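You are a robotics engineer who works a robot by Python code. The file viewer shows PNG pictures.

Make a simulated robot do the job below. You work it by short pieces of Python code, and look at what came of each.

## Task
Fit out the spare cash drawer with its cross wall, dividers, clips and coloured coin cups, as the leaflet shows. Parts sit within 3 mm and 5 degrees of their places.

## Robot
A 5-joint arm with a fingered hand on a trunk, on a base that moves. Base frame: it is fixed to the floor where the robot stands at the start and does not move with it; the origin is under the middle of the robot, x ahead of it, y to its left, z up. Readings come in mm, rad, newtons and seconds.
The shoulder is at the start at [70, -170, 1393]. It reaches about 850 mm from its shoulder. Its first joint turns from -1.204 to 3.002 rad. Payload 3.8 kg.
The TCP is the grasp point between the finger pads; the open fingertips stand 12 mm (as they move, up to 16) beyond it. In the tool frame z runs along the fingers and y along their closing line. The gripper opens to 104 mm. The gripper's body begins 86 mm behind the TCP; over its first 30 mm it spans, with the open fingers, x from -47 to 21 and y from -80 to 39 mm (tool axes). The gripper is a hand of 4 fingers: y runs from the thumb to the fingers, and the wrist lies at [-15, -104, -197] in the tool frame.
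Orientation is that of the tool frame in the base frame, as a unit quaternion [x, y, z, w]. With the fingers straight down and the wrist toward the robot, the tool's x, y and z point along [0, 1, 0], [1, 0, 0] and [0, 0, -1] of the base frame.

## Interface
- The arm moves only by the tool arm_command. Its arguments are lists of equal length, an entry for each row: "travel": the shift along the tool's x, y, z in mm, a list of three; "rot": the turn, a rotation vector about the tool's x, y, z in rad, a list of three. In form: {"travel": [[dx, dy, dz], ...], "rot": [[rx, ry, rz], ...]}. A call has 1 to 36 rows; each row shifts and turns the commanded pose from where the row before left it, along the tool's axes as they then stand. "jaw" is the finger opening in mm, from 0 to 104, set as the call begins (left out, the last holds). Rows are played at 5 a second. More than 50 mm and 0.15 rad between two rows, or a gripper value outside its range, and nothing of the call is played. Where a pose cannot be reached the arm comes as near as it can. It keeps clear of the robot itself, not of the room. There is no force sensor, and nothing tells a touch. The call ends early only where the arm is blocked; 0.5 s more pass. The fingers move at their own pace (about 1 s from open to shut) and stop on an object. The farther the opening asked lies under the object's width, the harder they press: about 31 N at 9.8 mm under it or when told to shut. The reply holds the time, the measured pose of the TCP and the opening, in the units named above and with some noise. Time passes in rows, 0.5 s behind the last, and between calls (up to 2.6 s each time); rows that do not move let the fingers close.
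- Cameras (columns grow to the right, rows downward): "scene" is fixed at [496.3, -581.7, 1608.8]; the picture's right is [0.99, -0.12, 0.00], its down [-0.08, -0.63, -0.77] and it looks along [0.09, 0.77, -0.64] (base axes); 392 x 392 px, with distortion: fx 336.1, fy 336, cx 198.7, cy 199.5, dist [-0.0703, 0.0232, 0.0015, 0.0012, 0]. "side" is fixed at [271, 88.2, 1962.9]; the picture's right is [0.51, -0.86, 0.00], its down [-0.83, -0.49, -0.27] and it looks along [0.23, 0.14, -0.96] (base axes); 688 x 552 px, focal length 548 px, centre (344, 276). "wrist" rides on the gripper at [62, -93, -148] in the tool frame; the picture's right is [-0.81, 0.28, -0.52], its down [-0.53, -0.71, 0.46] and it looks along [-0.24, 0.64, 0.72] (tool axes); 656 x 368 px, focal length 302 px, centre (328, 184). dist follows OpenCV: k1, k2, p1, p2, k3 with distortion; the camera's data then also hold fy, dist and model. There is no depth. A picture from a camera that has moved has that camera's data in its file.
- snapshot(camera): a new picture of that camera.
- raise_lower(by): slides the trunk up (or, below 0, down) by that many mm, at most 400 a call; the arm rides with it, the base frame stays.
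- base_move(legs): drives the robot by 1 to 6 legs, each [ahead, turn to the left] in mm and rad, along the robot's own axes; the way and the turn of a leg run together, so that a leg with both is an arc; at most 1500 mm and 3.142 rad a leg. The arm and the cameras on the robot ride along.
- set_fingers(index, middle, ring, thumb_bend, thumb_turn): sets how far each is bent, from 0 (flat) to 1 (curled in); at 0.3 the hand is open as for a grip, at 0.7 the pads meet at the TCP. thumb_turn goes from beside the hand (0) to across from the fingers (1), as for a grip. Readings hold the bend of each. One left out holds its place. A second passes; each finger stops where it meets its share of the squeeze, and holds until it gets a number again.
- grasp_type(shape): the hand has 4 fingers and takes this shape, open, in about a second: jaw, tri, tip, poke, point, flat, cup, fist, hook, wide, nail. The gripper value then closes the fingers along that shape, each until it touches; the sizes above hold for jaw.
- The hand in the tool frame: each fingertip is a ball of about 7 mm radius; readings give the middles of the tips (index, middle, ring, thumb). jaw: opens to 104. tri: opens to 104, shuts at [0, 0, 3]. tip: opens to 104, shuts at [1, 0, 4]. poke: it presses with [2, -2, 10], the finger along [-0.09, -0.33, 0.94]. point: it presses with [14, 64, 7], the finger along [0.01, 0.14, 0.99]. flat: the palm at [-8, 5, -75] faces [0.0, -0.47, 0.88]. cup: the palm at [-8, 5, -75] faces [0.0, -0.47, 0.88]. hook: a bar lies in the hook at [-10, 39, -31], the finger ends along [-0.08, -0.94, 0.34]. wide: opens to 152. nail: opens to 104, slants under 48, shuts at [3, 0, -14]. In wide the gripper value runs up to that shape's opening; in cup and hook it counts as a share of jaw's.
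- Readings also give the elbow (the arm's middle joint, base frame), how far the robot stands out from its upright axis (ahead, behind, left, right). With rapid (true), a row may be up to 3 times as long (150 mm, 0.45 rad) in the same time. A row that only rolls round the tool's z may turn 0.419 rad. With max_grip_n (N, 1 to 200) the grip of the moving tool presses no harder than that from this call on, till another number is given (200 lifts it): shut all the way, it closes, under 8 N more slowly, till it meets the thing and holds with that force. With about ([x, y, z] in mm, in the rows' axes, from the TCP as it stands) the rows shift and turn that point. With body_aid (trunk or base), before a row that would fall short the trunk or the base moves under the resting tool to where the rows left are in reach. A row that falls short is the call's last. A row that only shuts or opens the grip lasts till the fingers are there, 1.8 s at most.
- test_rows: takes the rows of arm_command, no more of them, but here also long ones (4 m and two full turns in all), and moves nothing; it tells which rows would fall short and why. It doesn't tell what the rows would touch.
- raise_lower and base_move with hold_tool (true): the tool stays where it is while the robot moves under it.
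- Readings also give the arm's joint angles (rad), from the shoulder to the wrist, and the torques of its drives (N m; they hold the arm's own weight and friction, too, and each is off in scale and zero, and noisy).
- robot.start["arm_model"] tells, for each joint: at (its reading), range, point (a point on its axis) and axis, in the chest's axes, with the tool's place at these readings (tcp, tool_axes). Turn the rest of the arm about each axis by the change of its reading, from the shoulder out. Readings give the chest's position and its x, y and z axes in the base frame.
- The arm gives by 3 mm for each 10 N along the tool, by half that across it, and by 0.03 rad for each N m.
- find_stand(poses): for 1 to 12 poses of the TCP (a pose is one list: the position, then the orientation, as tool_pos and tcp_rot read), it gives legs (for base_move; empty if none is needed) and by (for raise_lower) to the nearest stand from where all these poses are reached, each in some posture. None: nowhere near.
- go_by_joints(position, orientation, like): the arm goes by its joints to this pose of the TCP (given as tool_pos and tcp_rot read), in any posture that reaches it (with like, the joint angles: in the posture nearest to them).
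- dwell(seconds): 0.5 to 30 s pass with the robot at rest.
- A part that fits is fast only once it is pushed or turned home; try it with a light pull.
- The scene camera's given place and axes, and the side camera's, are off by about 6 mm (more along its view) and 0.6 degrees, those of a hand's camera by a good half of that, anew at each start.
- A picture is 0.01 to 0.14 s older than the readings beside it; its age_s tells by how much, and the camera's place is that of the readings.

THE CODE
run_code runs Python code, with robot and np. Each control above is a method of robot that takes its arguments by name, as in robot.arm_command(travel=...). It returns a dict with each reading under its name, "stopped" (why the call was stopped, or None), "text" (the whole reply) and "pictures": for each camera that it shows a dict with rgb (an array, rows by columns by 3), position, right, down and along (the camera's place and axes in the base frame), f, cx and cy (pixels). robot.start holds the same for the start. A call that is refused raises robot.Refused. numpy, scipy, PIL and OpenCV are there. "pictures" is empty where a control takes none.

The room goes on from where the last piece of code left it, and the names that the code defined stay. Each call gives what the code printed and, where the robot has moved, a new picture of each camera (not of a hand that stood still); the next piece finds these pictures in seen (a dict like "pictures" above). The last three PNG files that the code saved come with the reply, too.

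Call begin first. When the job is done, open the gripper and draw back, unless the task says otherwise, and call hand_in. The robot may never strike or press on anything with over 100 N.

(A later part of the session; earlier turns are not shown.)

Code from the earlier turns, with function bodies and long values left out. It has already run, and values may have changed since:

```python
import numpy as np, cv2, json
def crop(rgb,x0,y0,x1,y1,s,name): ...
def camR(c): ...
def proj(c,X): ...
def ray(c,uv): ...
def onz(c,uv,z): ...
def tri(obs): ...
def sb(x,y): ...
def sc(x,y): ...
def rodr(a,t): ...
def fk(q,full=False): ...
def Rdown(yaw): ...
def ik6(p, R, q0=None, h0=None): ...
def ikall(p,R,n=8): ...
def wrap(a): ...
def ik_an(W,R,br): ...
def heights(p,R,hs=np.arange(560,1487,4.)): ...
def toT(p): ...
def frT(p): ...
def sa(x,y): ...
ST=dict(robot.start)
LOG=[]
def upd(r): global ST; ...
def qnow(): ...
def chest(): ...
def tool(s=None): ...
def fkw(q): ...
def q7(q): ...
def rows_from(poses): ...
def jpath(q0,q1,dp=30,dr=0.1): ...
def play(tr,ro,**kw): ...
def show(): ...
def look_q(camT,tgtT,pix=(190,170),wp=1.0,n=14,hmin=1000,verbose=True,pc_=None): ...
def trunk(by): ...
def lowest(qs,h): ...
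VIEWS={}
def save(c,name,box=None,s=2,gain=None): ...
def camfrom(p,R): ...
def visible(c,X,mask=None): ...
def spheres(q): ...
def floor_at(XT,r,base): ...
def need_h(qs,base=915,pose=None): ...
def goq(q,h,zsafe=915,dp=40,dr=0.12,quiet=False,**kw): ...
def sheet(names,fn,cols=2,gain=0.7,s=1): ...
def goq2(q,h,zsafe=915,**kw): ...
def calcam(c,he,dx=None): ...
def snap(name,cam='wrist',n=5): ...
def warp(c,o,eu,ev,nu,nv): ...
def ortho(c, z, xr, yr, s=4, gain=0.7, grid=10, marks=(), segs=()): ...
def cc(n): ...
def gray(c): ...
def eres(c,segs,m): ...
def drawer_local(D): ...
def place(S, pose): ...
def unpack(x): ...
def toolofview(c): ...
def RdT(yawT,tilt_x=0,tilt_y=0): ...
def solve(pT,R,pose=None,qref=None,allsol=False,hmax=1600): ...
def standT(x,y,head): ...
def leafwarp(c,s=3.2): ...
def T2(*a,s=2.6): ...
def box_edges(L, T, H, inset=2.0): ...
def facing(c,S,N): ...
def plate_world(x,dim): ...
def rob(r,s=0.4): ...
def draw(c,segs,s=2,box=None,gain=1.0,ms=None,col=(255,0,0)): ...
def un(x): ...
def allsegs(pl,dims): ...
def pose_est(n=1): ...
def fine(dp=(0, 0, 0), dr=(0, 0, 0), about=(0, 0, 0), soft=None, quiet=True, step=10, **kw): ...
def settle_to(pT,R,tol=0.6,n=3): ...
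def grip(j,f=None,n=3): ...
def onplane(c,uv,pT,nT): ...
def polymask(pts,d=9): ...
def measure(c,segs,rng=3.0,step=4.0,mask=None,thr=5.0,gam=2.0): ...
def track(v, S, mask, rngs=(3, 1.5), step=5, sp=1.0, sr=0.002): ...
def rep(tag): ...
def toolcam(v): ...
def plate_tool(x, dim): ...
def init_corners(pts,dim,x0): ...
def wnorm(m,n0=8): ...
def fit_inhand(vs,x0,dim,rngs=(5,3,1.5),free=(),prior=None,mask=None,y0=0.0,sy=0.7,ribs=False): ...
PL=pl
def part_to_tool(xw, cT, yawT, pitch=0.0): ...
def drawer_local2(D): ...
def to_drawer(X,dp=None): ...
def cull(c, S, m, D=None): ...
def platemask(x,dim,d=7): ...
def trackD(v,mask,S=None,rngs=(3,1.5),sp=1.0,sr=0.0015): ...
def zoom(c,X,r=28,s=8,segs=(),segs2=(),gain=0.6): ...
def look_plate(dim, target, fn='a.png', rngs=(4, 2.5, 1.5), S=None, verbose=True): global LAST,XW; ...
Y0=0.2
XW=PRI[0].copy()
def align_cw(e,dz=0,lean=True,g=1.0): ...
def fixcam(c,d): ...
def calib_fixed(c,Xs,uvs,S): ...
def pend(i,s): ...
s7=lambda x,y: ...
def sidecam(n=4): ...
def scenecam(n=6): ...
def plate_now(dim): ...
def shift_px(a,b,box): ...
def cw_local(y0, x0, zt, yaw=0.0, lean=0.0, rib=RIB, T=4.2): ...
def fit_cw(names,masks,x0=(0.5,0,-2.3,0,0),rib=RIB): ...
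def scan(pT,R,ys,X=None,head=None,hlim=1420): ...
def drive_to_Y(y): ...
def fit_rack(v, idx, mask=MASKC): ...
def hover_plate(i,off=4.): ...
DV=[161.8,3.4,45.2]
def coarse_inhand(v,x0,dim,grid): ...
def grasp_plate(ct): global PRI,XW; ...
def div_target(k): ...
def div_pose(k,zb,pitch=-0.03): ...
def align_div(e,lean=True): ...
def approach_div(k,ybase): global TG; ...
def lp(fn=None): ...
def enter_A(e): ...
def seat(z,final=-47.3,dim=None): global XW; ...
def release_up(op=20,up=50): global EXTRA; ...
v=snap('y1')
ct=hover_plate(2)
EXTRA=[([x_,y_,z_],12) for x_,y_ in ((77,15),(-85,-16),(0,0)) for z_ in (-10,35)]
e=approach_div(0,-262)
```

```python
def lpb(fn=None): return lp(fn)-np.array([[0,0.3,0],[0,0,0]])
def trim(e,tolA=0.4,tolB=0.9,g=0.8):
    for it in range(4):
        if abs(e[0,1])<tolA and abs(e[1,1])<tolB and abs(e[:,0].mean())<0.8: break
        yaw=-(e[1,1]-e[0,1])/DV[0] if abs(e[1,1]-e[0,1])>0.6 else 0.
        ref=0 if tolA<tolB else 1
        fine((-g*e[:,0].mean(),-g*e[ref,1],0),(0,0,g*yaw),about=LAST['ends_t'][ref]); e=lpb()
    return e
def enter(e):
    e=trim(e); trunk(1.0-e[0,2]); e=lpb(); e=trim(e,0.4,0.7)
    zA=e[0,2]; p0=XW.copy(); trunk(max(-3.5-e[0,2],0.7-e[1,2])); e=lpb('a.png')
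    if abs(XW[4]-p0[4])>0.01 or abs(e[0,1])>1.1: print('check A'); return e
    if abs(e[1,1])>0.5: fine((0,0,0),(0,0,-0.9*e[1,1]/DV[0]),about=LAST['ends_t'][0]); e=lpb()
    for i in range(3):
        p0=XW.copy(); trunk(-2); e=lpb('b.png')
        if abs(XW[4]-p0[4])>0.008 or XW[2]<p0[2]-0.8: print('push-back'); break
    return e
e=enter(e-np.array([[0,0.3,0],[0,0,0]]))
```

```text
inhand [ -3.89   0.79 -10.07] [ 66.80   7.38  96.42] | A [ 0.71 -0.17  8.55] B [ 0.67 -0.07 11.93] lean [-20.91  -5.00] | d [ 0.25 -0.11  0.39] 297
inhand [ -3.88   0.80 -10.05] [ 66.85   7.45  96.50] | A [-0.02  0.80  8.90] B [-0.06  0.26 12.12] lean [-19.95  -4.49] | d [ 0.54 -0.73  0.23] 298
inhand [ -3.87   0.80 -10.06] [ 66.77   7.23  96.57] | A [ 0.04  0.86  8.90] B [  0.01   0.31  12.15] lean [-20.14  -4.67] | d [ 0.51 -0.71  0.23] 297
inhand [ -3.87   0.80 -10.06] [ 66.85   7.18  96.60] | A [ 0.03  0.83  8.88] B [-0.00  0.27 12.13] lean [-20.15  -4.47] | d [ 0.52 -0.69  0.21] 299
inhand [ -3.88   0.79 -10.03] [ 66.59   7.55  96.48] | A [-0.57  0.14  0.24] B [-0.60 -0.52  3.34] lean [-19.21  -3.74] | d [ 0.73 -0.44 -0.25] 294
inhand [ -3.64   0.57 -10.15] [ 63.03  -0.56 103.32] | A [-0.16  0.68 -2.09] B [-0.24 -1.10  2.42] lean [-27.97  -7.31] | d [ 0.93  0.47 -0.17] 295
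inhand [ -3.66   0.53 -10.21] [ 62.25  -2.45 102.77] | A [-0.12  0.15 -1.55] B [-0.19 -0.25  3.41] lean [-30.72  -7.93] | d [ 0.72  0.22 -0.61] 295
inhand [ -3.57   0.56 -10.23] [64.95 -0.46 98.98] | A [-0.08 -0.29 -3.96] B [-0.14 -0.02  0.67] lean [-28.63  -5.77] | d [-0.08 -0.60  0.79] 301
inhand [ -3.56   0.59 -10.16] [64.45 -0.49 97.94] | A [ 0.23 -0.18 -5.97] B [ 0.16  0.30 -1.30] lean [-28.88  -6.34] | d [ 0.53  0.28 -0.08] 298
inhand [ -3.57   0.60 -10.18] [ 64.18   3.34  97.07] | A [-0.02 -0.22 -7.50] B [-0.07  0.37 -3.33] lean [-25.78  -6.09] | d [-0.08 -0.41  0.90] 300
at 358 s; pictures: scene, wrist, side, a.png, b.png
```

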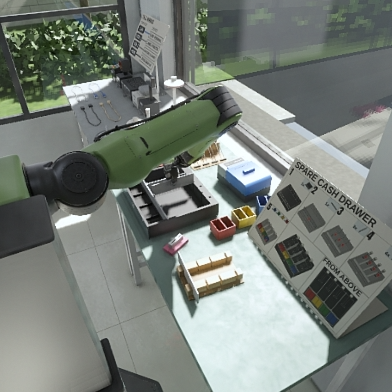

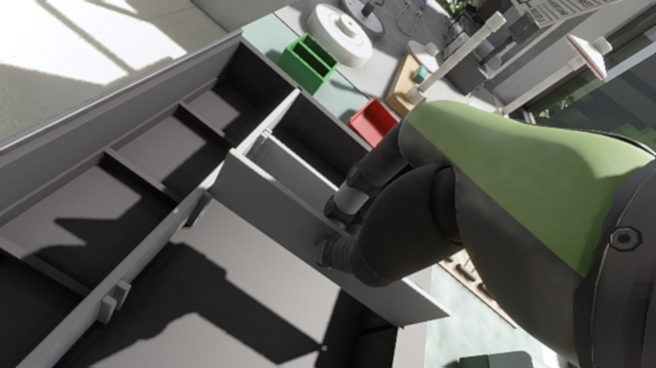

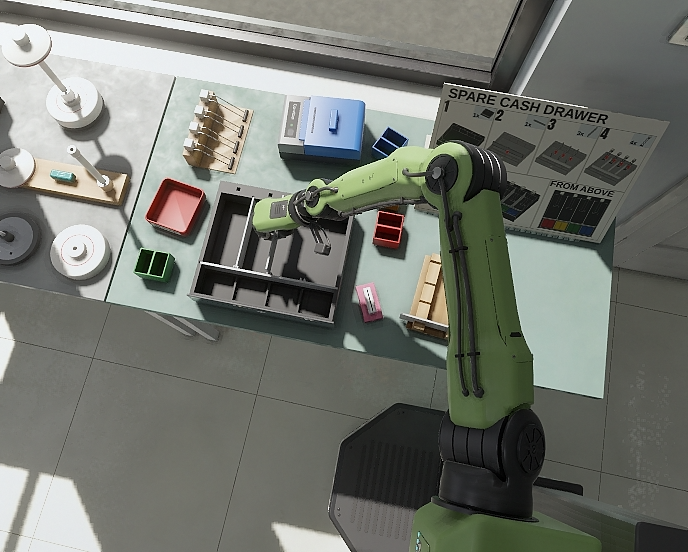

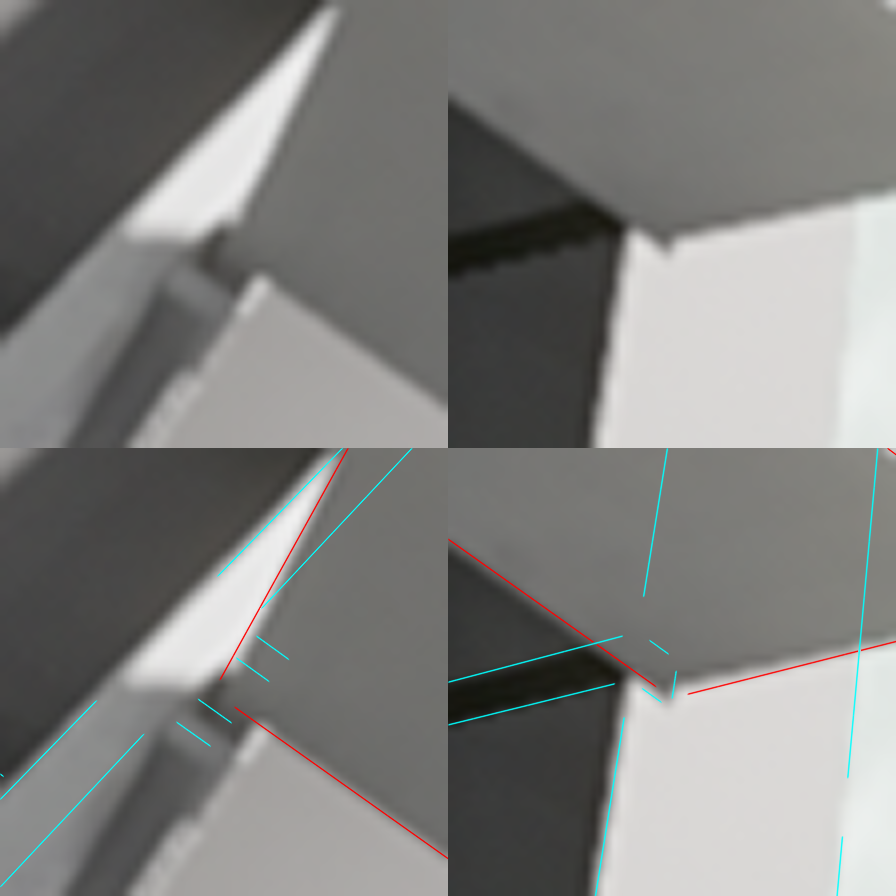

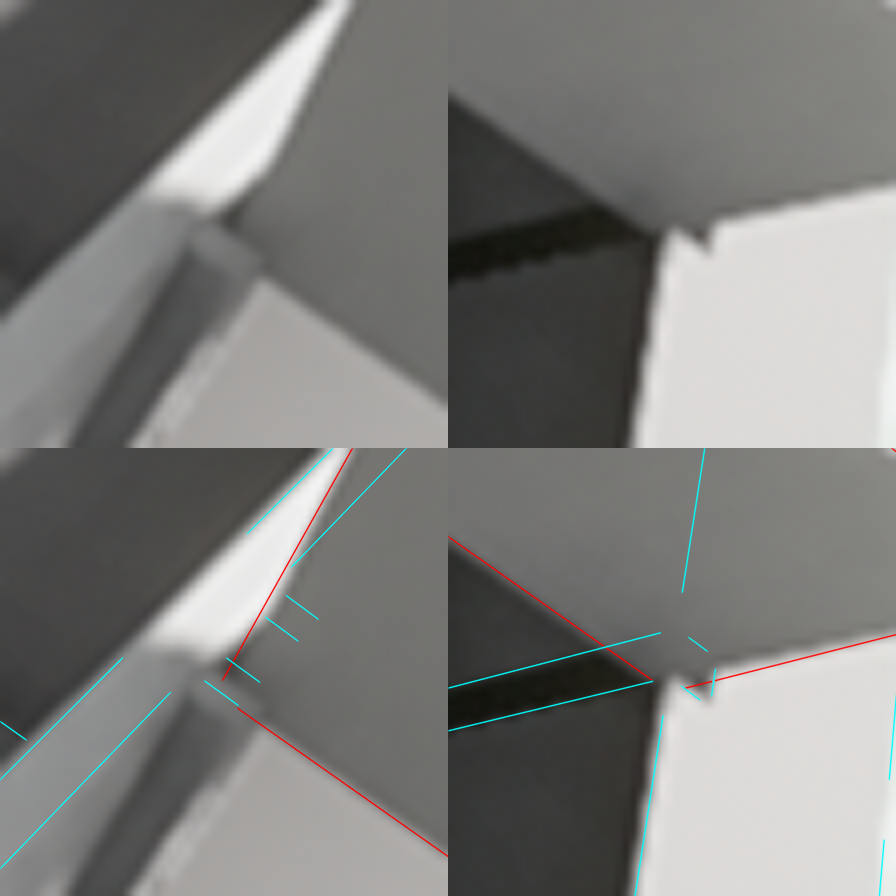

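```python
fine((0,0,0),(0,0.021,0),about=LAST['ends_t'].mean(0),quiet=False); e=lp()
z=seat(e[:,2].mean()); save(VIEWS['w'],'a.png',gain=0.7)
```

```text
trunk -1.49
tcpT [ 633.62  198.56  887.20] yawT 95.08 zaxis [  -1   71 -998] open 0.0 chestT [ 131.25 -264.22 1250.00] headT 90.10 q [-0.845, 1.824, 1.566, 0.059, 1.754]
inhand [ -3.62   0.63 -10.15] [ 62.43   1.83  96.44] | A [-0.65 -0.87 -5.65] B [-0.65 -0.23 -5.64] lean [-0.05 -5.46] | d [ 0.69  0.13  0.88] 303
depth -12.6 tcp z 881.4 [ 0.16 -0.21 -0.35  1.22 -2.11  1.87] dtq -0.09
depth -19.6 tcp z 873.2 [ 0.23 -0.26 -0.40 -0.41 -2.80  1.64] dtq -0.15
depth -26.6 tcp z 865.6 [ 0.33 -0.36 -0.61  2.93 -3.95  2.46] dtq 0.02
depth -33.6 tcp z 859.9 [ 0.36 -0.49 -0.71 -1.73 -4.47  4.10] dtq -0.15
depth -40.5 tcp z 852.1 [ 0.07 -0.40 -0.49 -1.06 -9.19  3.11] dtq -0.15
depth -43.9 tcp z 847.7 [ 0.26 -0.20 -0.43  3.53  0.15  1.32] dtq 0.03
depth -45.6 tcp z 846.2 [  0.79  -0.02  -0.16   2.83  17.67 -13.14] dtq 0.09
depth -47.1 tcp z 845.2 [  0.85  -0.02   0.00  -0.62  18.36 -17.91] dtq -0.04
depth -48.6 tcp z 844.0 [  0.96   0.02  -0.12  -0.24  25.88 -28.68] dtq 0.01
depth -50.1 tcp z 843.7 [  1.05  -0.14  -0.47  -4.68  20.64 -21.38] dtq 0.19
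at 366 s; pictures: scene, wrist, side, a.png
```

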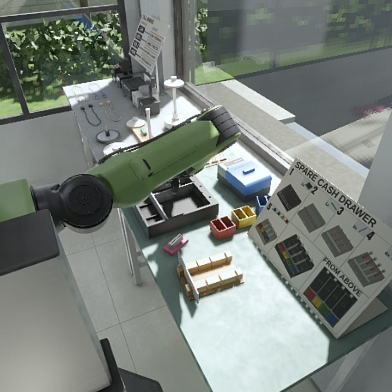

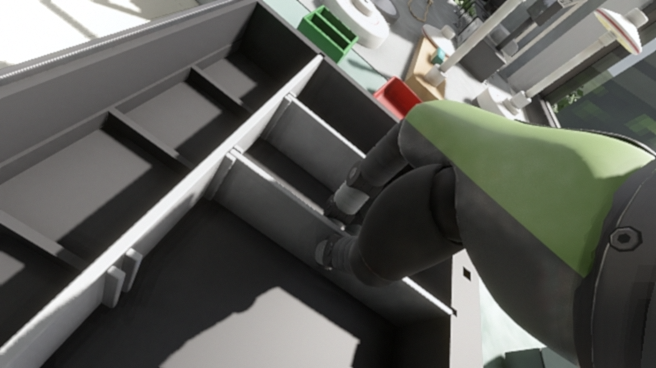

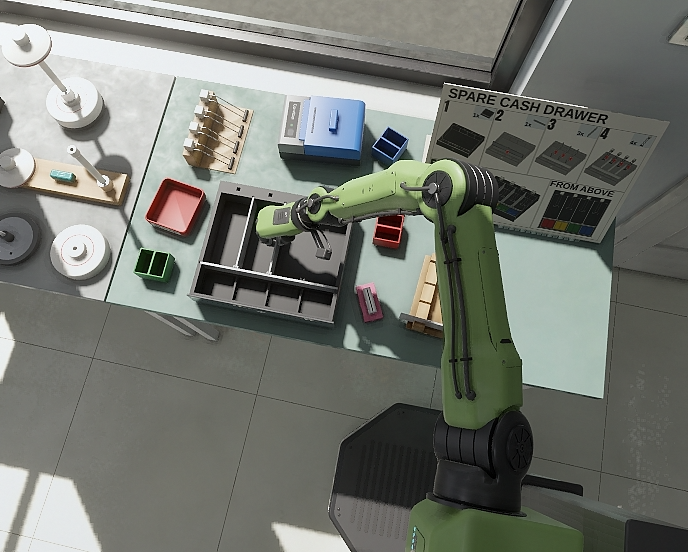

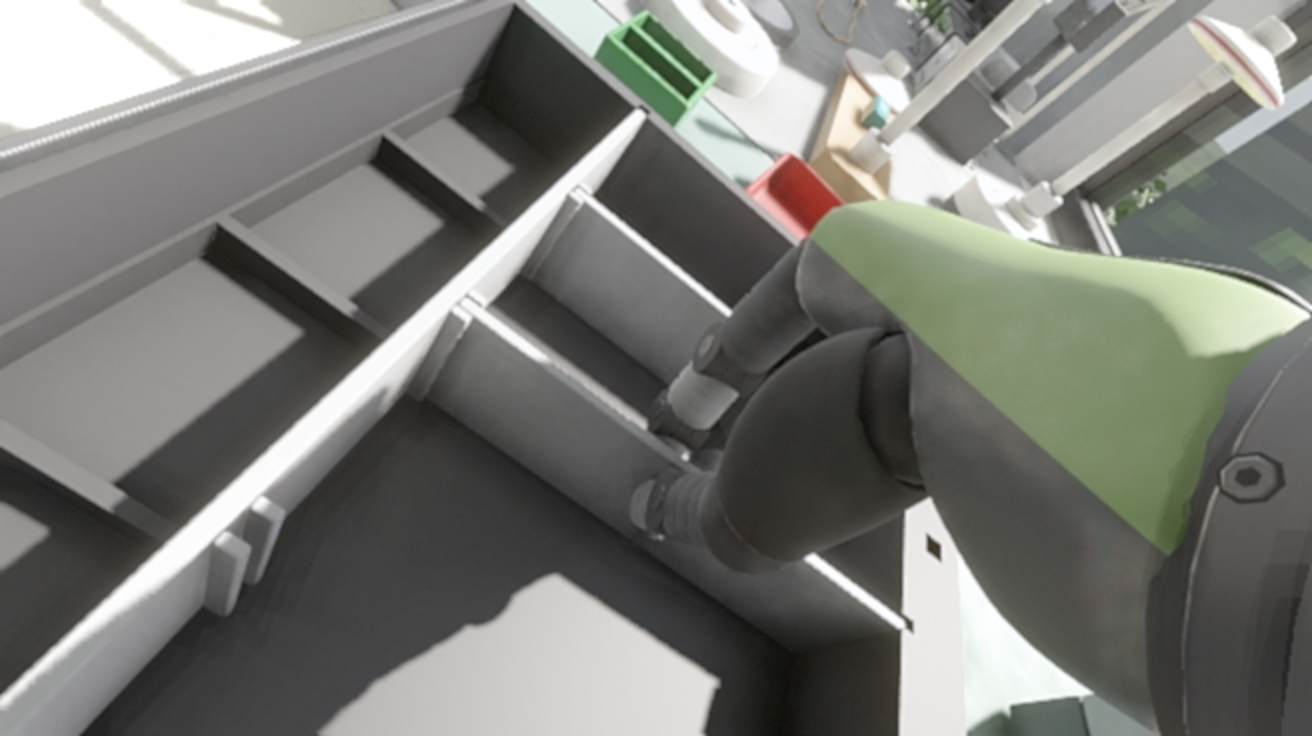

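```python
release_up(); trunk(40); drive_to_Y(-405)
PL[3,3]=np.radians(86.0); PL[3,:2]=[519.0,-167.5]
scan([519,-163,844],RdT(-4),[-405])
ct=hover_plate(3); print(ct)
```

```text
opening 20.4 [[5.9, 17.5, 3.8], [-10.8, 16.8, 3.9], [-27.8, 16.9, -0.3], [-0.5, -18.1, 2.7]]
  Y -405 h 1289 [-0.51, 0.7, 2.28, -1.92, 1.95] m 0.09 [-1.10 -5.10  3.00]
tcpT [ 522.85 -162.21  879.60] yawT -3.99 zaxis [   -3    -2 -1000] open 20.4 chestT [ 131.61 -404.72 1327.60] headT 90.08 q [-0.51, 0.695, 2.265, -1.906, 1.944]
plate [ 516.97 -168.23  853.63] [86.01  0.00 -1.16] err [ -4.47  -2.05 -25.59] [-0.19 -3.17  0.32]
plate [ 516.90 -167.97  853.77] [86.03  0.01 -0.85] err [  0.53  -0.52 -26.17] [ 0.78  1.32  1.11]
[-4.47  0.54 26.17]
at 381 s; pictures: scene, wrist, side, a.png
```

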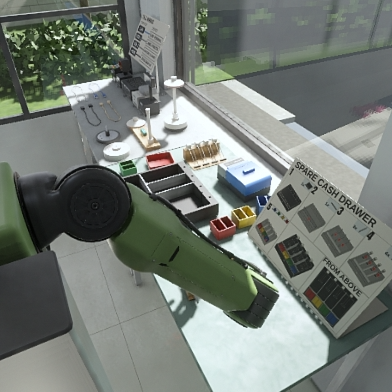

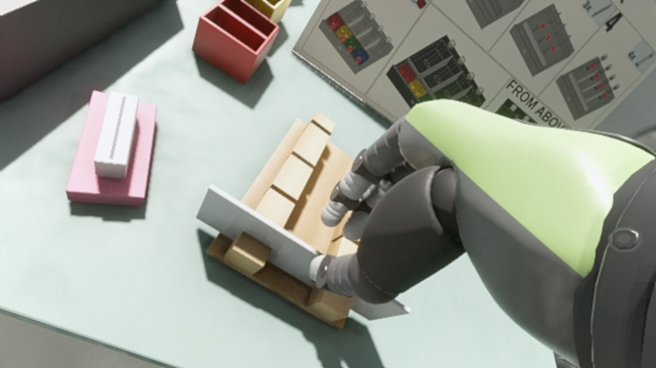

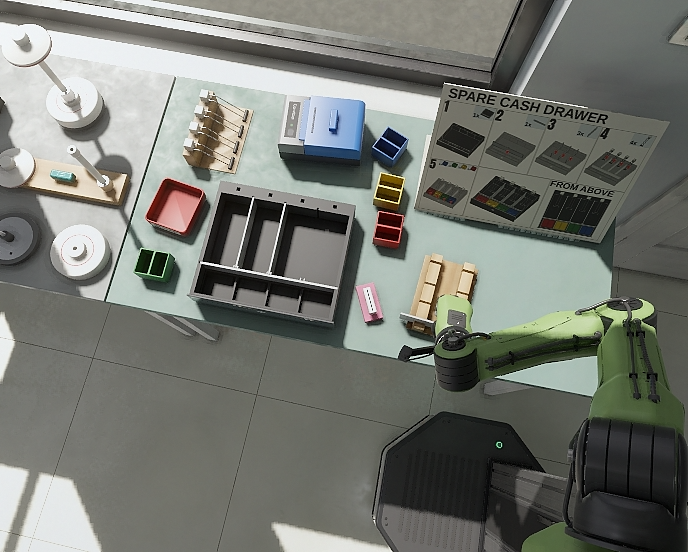

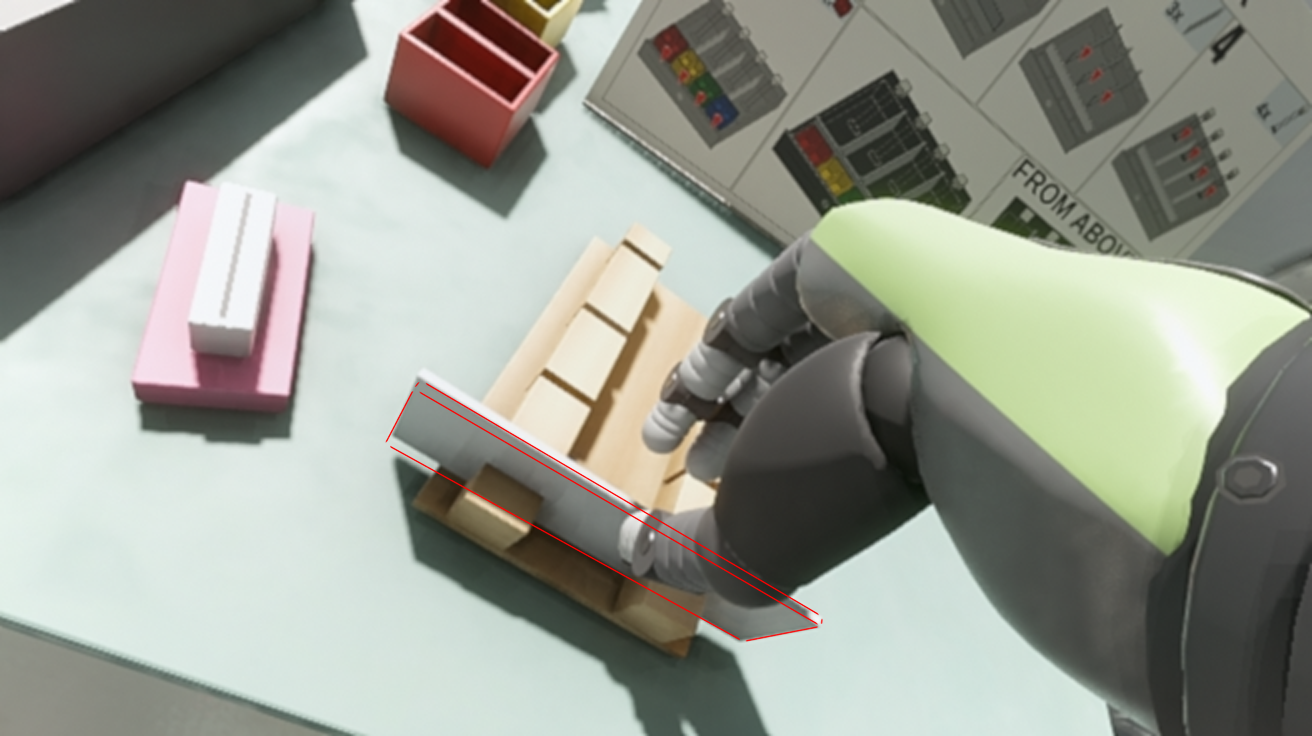

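```python
c=cc('g'); a=toT(onz(c,np.array((423,373))/2,854)); b=toT(onz(c,np.array((821,622))/2,854)); print(a,b,np.linalg.norm(a-b))
PL[3,:2]=(a+b)[:2]/2; PL[3,3]=np.arctan2(*(a-b)[1::-1]); print(np.degrees(PL[3,3]))
ct=hover_plate(3); print(ct)
```

```text
[526.73 -86.91 854.00] [ 510.85 -248.22  854.00] 162.0848722037879
84.37686761460601
tcpT [ 518.36 -163.45  882.50] yawT -5.46 zaxis [    7     0 -1000] open 20.4 chestT [ 131.45 -403.71 1322.00] headT 90.08 q [-0.499, 0.693, 2.293, -1.958, 1.96]
plate [ 518.97 -167.30  853.82] [84.47  0.02 -1.00] err [  0.64   0.03 -28.75] [ 0.03  6.69 -1.68]
plate [ 518.72 -167.18  853.83] [84.36  0.01 -0.90] err [  0.10   0.09 -28.56] [-2.08 -3.36 -1.92]
[-3.95  0.19 28.56]
at 385 s; pictures: scene, wrist, side, a.png
```

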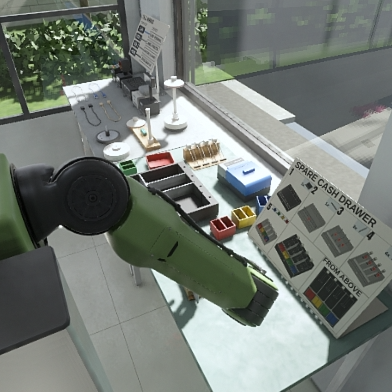

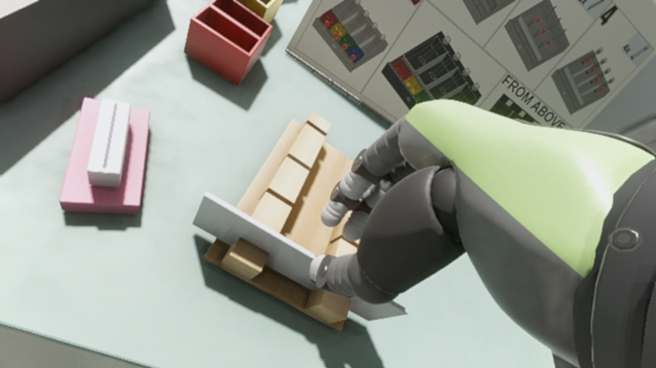

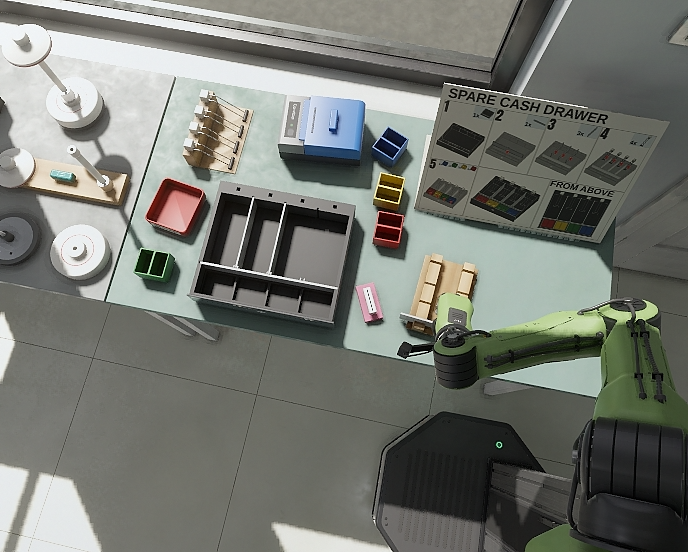

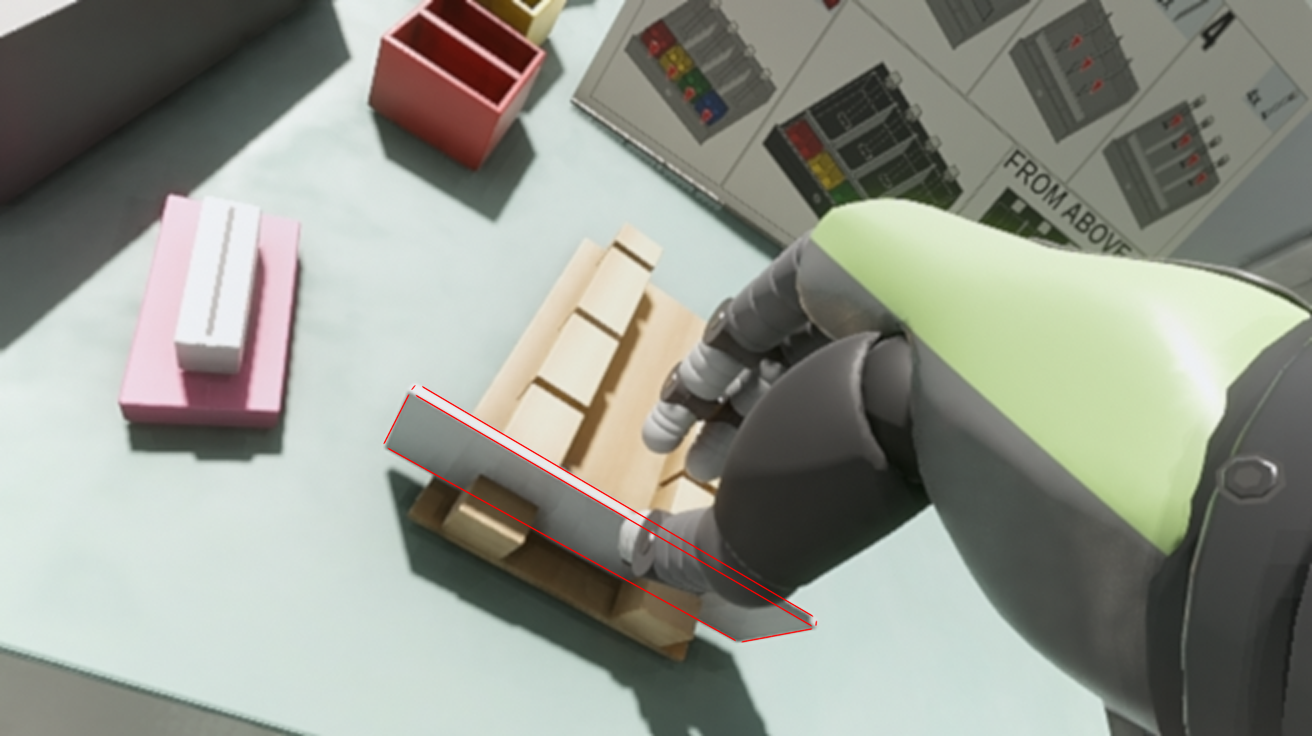

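```python
grasp_plate(ct)
EXTRA=[([x_,y_,z_],12) for x_,y_ in ((77,15),(-85,-16),(0,0)) for z_ in (-10,35)]
e=approach_div(-1,-335)
```

```text
before [ -4.04  -0.10 -10.23] [-6.51 -0.34 -0.54]
opening 0.1 [[6.6, 4.3, 3.6], [-12.6, 4.6, 2.5], [-27.0, 4.7, -0.2], [0.9, -8.0, 2.1]]
coarse [ -4.53   0.98 -10.04] [ 100.00   30.00  136.00]
held [ -3.76   0.78 -10.41] [  86.52   11.04  144.20]
tcpT [ 636.04  122.45  918.20] yawT 98.01 zaxis [  33   85 -996] open 0.1 chestT [ 131.40 -335.15 1284.60] headT 90.08 q [-0.834, 1.789, 1.581, 0.045, 1.658]
inhand [ -3.53   0.44 -10.34] [ 87.07  -3.68 128.57] | A [ 1.74 -7.05 20.96] B [ 1.57 -4.26 28.05] lean [-43.86   0.96] | d [-0.15 -0.42 -0.25] 415
inhand [ -3.16   0.37 -10.49] [ 87.07  -4.78 129.31] | A [-0.18  0.21 20.53] B [-0.33  0.07 27.52] lean [-43.18   1.98] | d [ 0.08  0.25 -0.53] 400
inhand [ -3.51   0.43 -10.36] [ 86.63  -4.46 129.04] | A [-0.33  0.51  8.68] B [-0.49  0.35 15.82] lean [-44.15   1.32] | d [ 1.05  0.71 -0.29] 402
at 408 s; pictures: scene, wrist, side, a.png, b.png
```

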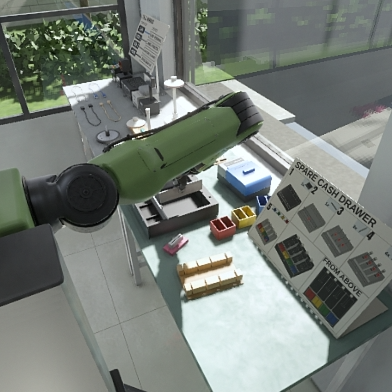

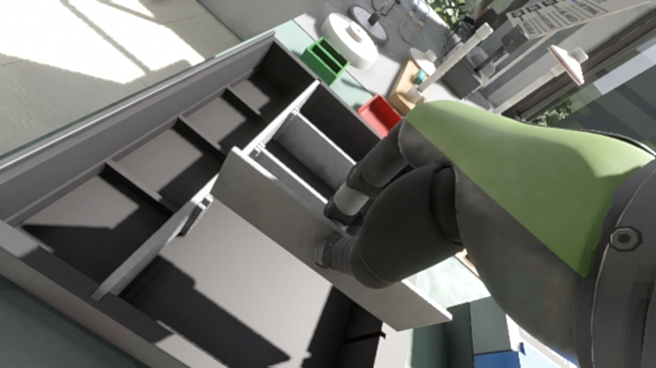

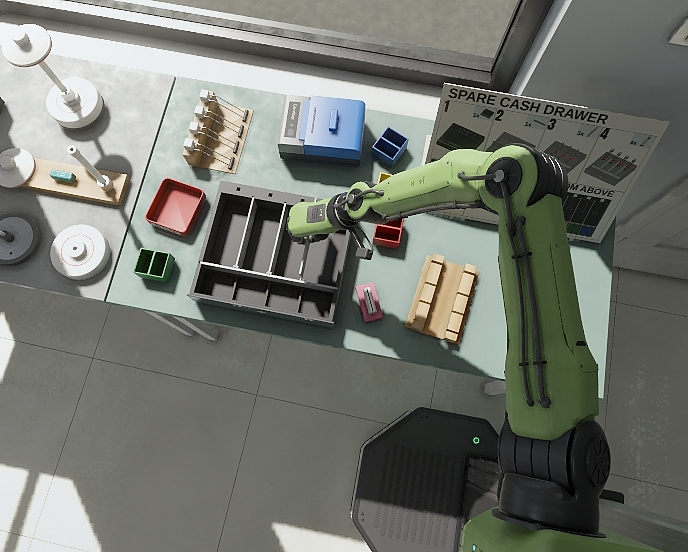

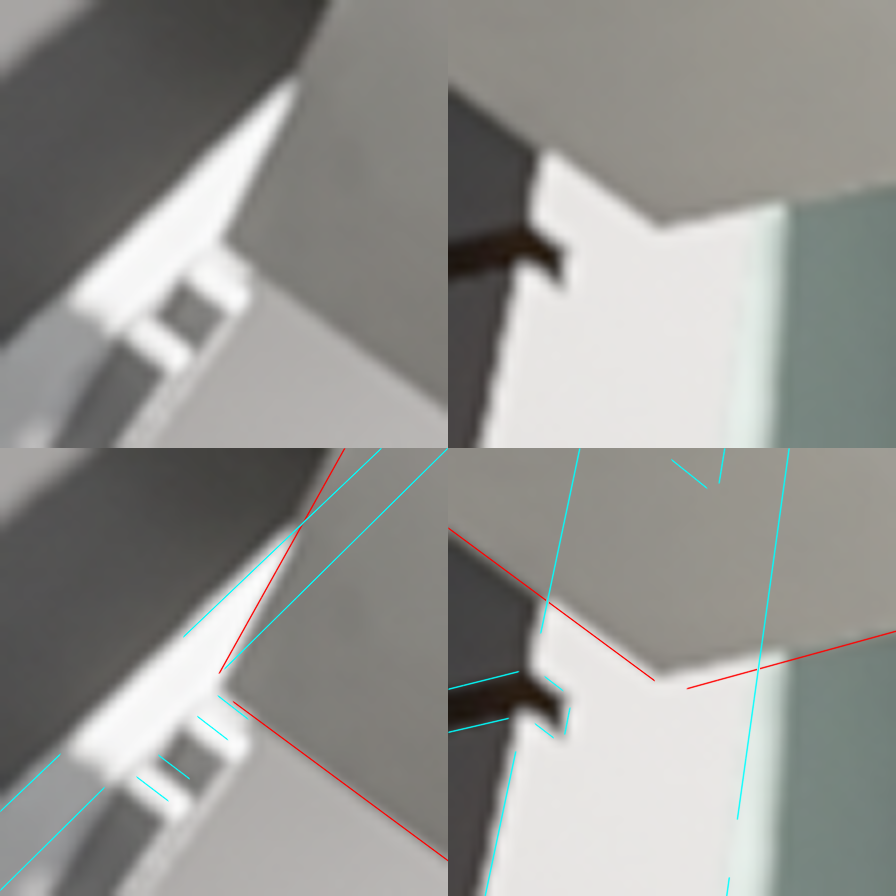

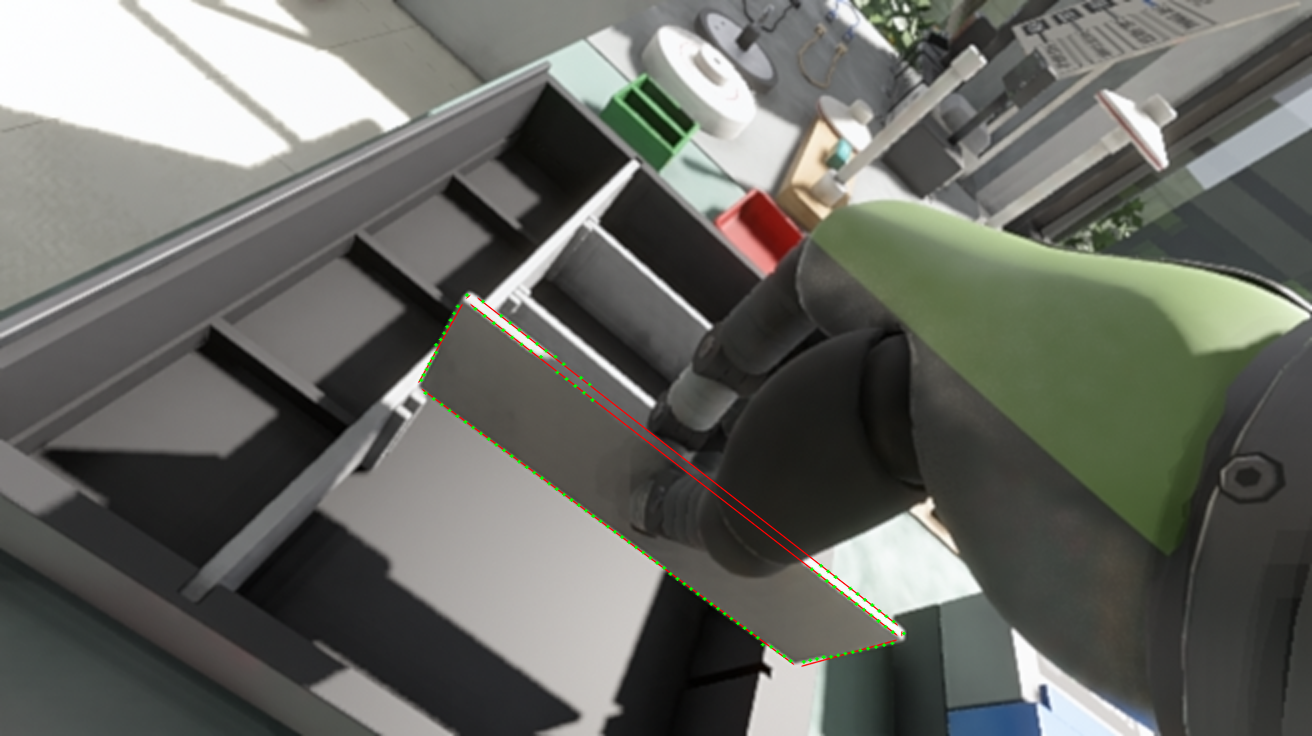

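```python
fine((0.2,0,0),(0,0.012,0),about=LAST['ends_t'].mean(0)); e=lpb()
e=enter(e)
```

```text
inhand [ -3.57   0.30 -10.45] [ 83.05 -12.88 136.28] | A [ 0.43  1.13  9.27] B [ 0.26 -0.20 16.26] lean [-43.33  -6.38] | d [-0.74 -0.40  0.71] 401
inhand [ -3.59   0.29 -10.45] [ 82.91 -12.30 135.92] | A [ 0.64  1.01  9.09] B [ 0.48 -0.30 16.04] lean [-43.01  -5.64] | d [ 0.32 -0.10  0.18] 393
inhand [ -3.47   0.30 -10.46] [ 83.36 -13.99 137.21] | A [-0.49 -0.18  8.67] B [-0.65 -0.23 15.93] lean [-44.86  -5.78] | d [ 1.33 -0.53 -0.36] 410
inhand [ -3.51   0.29 -10.45] [ 82.98 -13.48 136.81] | A [ 0.33  0.70  8.29] B [  0.17   0.64  15.33] lean [-43.56  -6.04] | d [ 0.63 -0.60  0.17] 410
inhand [ -3.63   0.31 -10.39] [ 82.07 -10.06 134.04] | A [ 0.43  0.40  1.28] B [ 0.29  0.87  8.02] lean [-41.68  -7.28] | d [ 0.11  0.18  0.26] 410
inhand [ -3.67   0.33 -10.36] [ 82.17  -9.50 133.70] | A [-0.50  0.11  1.34] B [-0.63  0.75  7.84] lean [-40.17  -7.69] | d [ 0.13  0.25  0.40] 412
inhand [ -3.57   0.31 -10.40] [ 82.27 -11.22 135.00] | A [-0.18  0.83  1.15] B [-0.32  0.12  7.72] lean [-40.66  -7.84] | d [ 0.51  0.34  0.82] 410
inhand [ -3.56   0.29 -10.41] [ 82.54 -11.62 135.59] | A [ 0.10  0.10  1.80] B [-0.05 -1.01  8.53] lean [-41.67  -7.15] | d [ 0.08 -0.13 -0.01] 407
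inhand [ -3.59   0.24 -10.31] [ 81.72  -0.72 132.99] | A [-0.36 -0.54  2.97] B [-0.43 -0.25  7.76] lean [-29.59  -6.14] | d [ 0.59 -0.27  1.21] 416
inhand [ -3.65   0.31 -10.18] [  81.64    4.37  130.75] | A [-0.22 -0.71 -3.46] B [-0.27  0.10  0.44] lean [-24.09  -5.98] | d [ 0.91  0.63 -0.05] 424
inhand [ -3.61   0.27 -10.23] [  81.06    2.07  132.22] | A [-0.80 -0.12 -6.24] B [-0.85  0.41 -2.00] lean [-26.21  -6.36] | d [ 0.60  0.16  0.16] 413
inhand [ -3.50   0.25 -10.28] [  81.14    1.56  132.57] | A [-0.19 -0.06 -7.63] B [-0.25  0.28 -3.19] lean [-27.46  -6.23] | d [ 0.23  0.74  0.74] 419
inhand [ -3.37   0.21 -10.31] [  79.28    0.85  131.89] | A [ -0.20  -0.52 -10.28] B [-0.26  0.08 -5.83] lean [-27.51  -8.16] | d [ 0.95 -0.21  0.72] 425
at 419 s; pictures: scene, wrist, side, a.png, b.png
```

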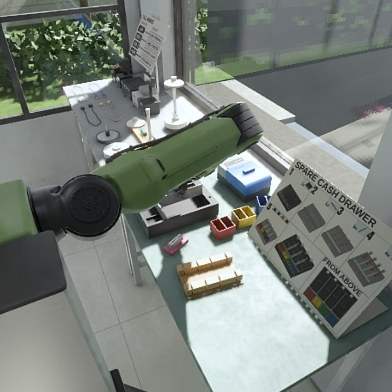

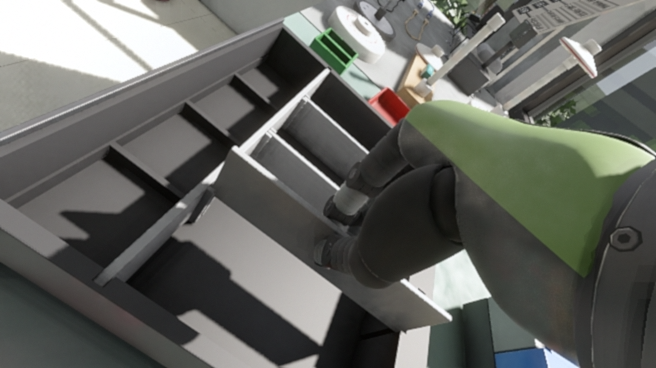

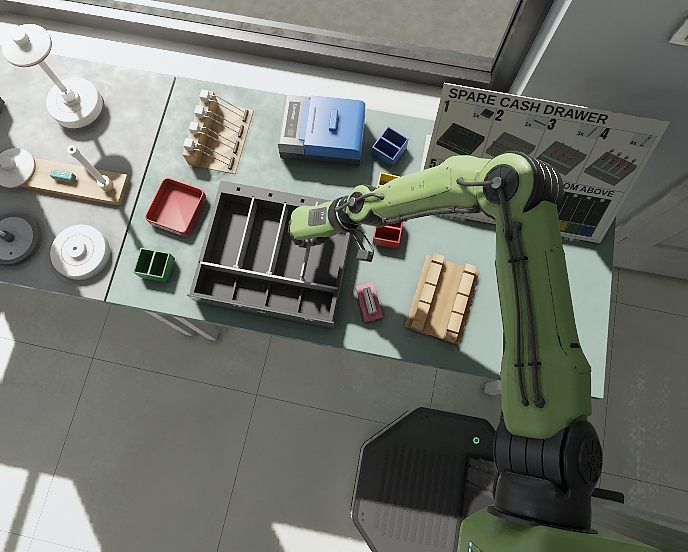

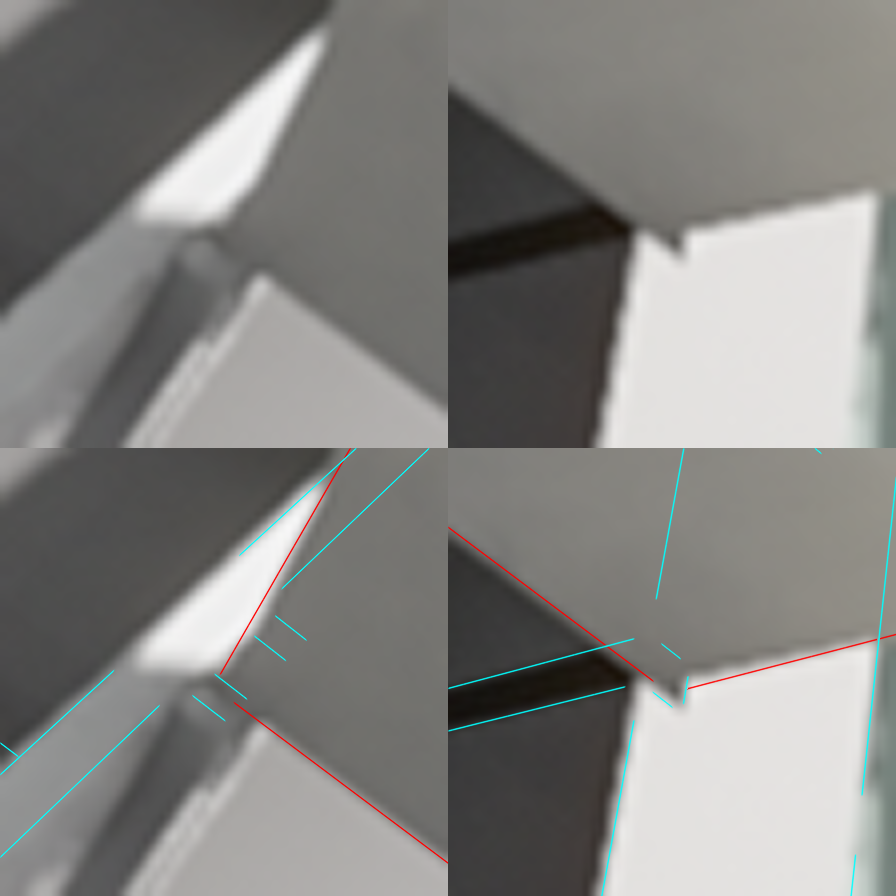

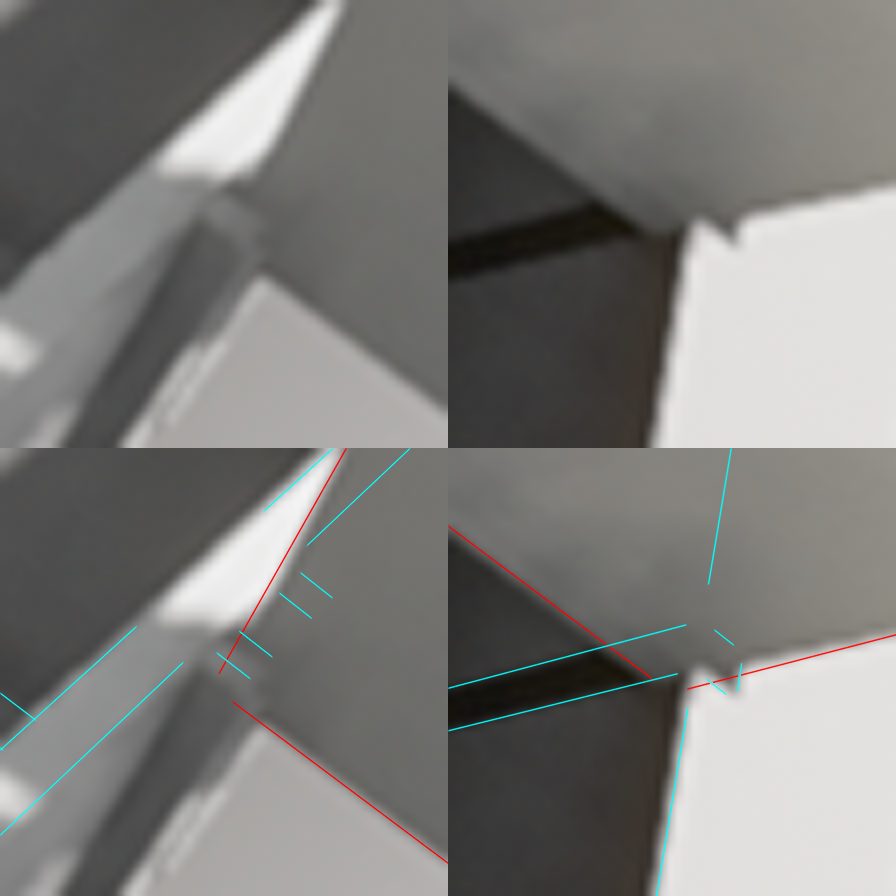

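```python
fine((0.3,0.3,0),(0,0.024,0),about=LAST['ends_t'].mean(0),quiet=False); e=lp()
z=seat(e[:,2].mean(),final=-46.5); save(VIEWS['w'],'a.png',gain=0.7)
if z<-46: release_up(up=70); v=snap('y3'); save(v,'b.png',gain=0.7)
```

```text
trunk -2.12
tcpT [ 635.07  128.86  884.90] yawT 97.24 zaxis [   2   88 -996] open 0.1 chestT [ 131.59 -334.90 1245.90] headT 90.08 q [-0.824, 1.798, 1.564, 0.079, 1.698]
inhand [ -3.58   0.26 -10.20] [ 86.18  -5.98 133.13] | A [ 0.59  0.11 -9.19] B [ 0.57  0.46 -6.86] lean [-14.38  -1.95] | d [ 0.92  0.45 -0.31] 419
depth -15.0 tcp z 878.7 [ 0.22 -0.03 -0.07 -1.40 -4.06  4.19] dtq -0.06
depth -22.0 tcp z 870.7 [ 0.37 -0.21 -0.29 -5.13 -5.73  1.61] dtq 0.02
depth -29.0 tcp z 863.5 [ 0.37 -0.25 -0.40 -3.46 -6.51  4.24] dtq 0.05
depth -36.0 tcp z 857.5 [ 0.16 -0.17 -0.26 -0.56 -8.18 10.23] dtq -0.07
depth -41.3 tcp z 852.1 [-0.08 -0.04 -0.08  0.25 -9.30 10.29] dtq -0.00
depth -43.9 tcp z 850.1 [-0.06  0.32  0.37  2.64  1.00  0.85] dtq 0.06
depth -45.4 tcp z 847.1 [-0.04  0.48  0.52  4.71  3.57 -1.43] dtq -0.02
depth -46.9 tcp z 846.2 [ 0.13  0.08 -0.08  4.27 -6.59  7.18] dtq 0.02
depth -48.4 tcp z 844.5 [ 0.06  0.05 -0.04  3.18 -8.27 13.56] dtq 0.03
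depth -49.9 tcp z 844.4 [ 0.03  0.14 -0.16  8.09 -6.98 12.12] dtq 0.06
opening 20.2 [[5.9, 16.8, 4.4], [-10.6, 17.5, 3.6], [-26.9, 16.4, 0.2], [0.0, -17.8, 2.7]]
at 431 s; pictures: scene, wrist, side, a.png, b.png
```

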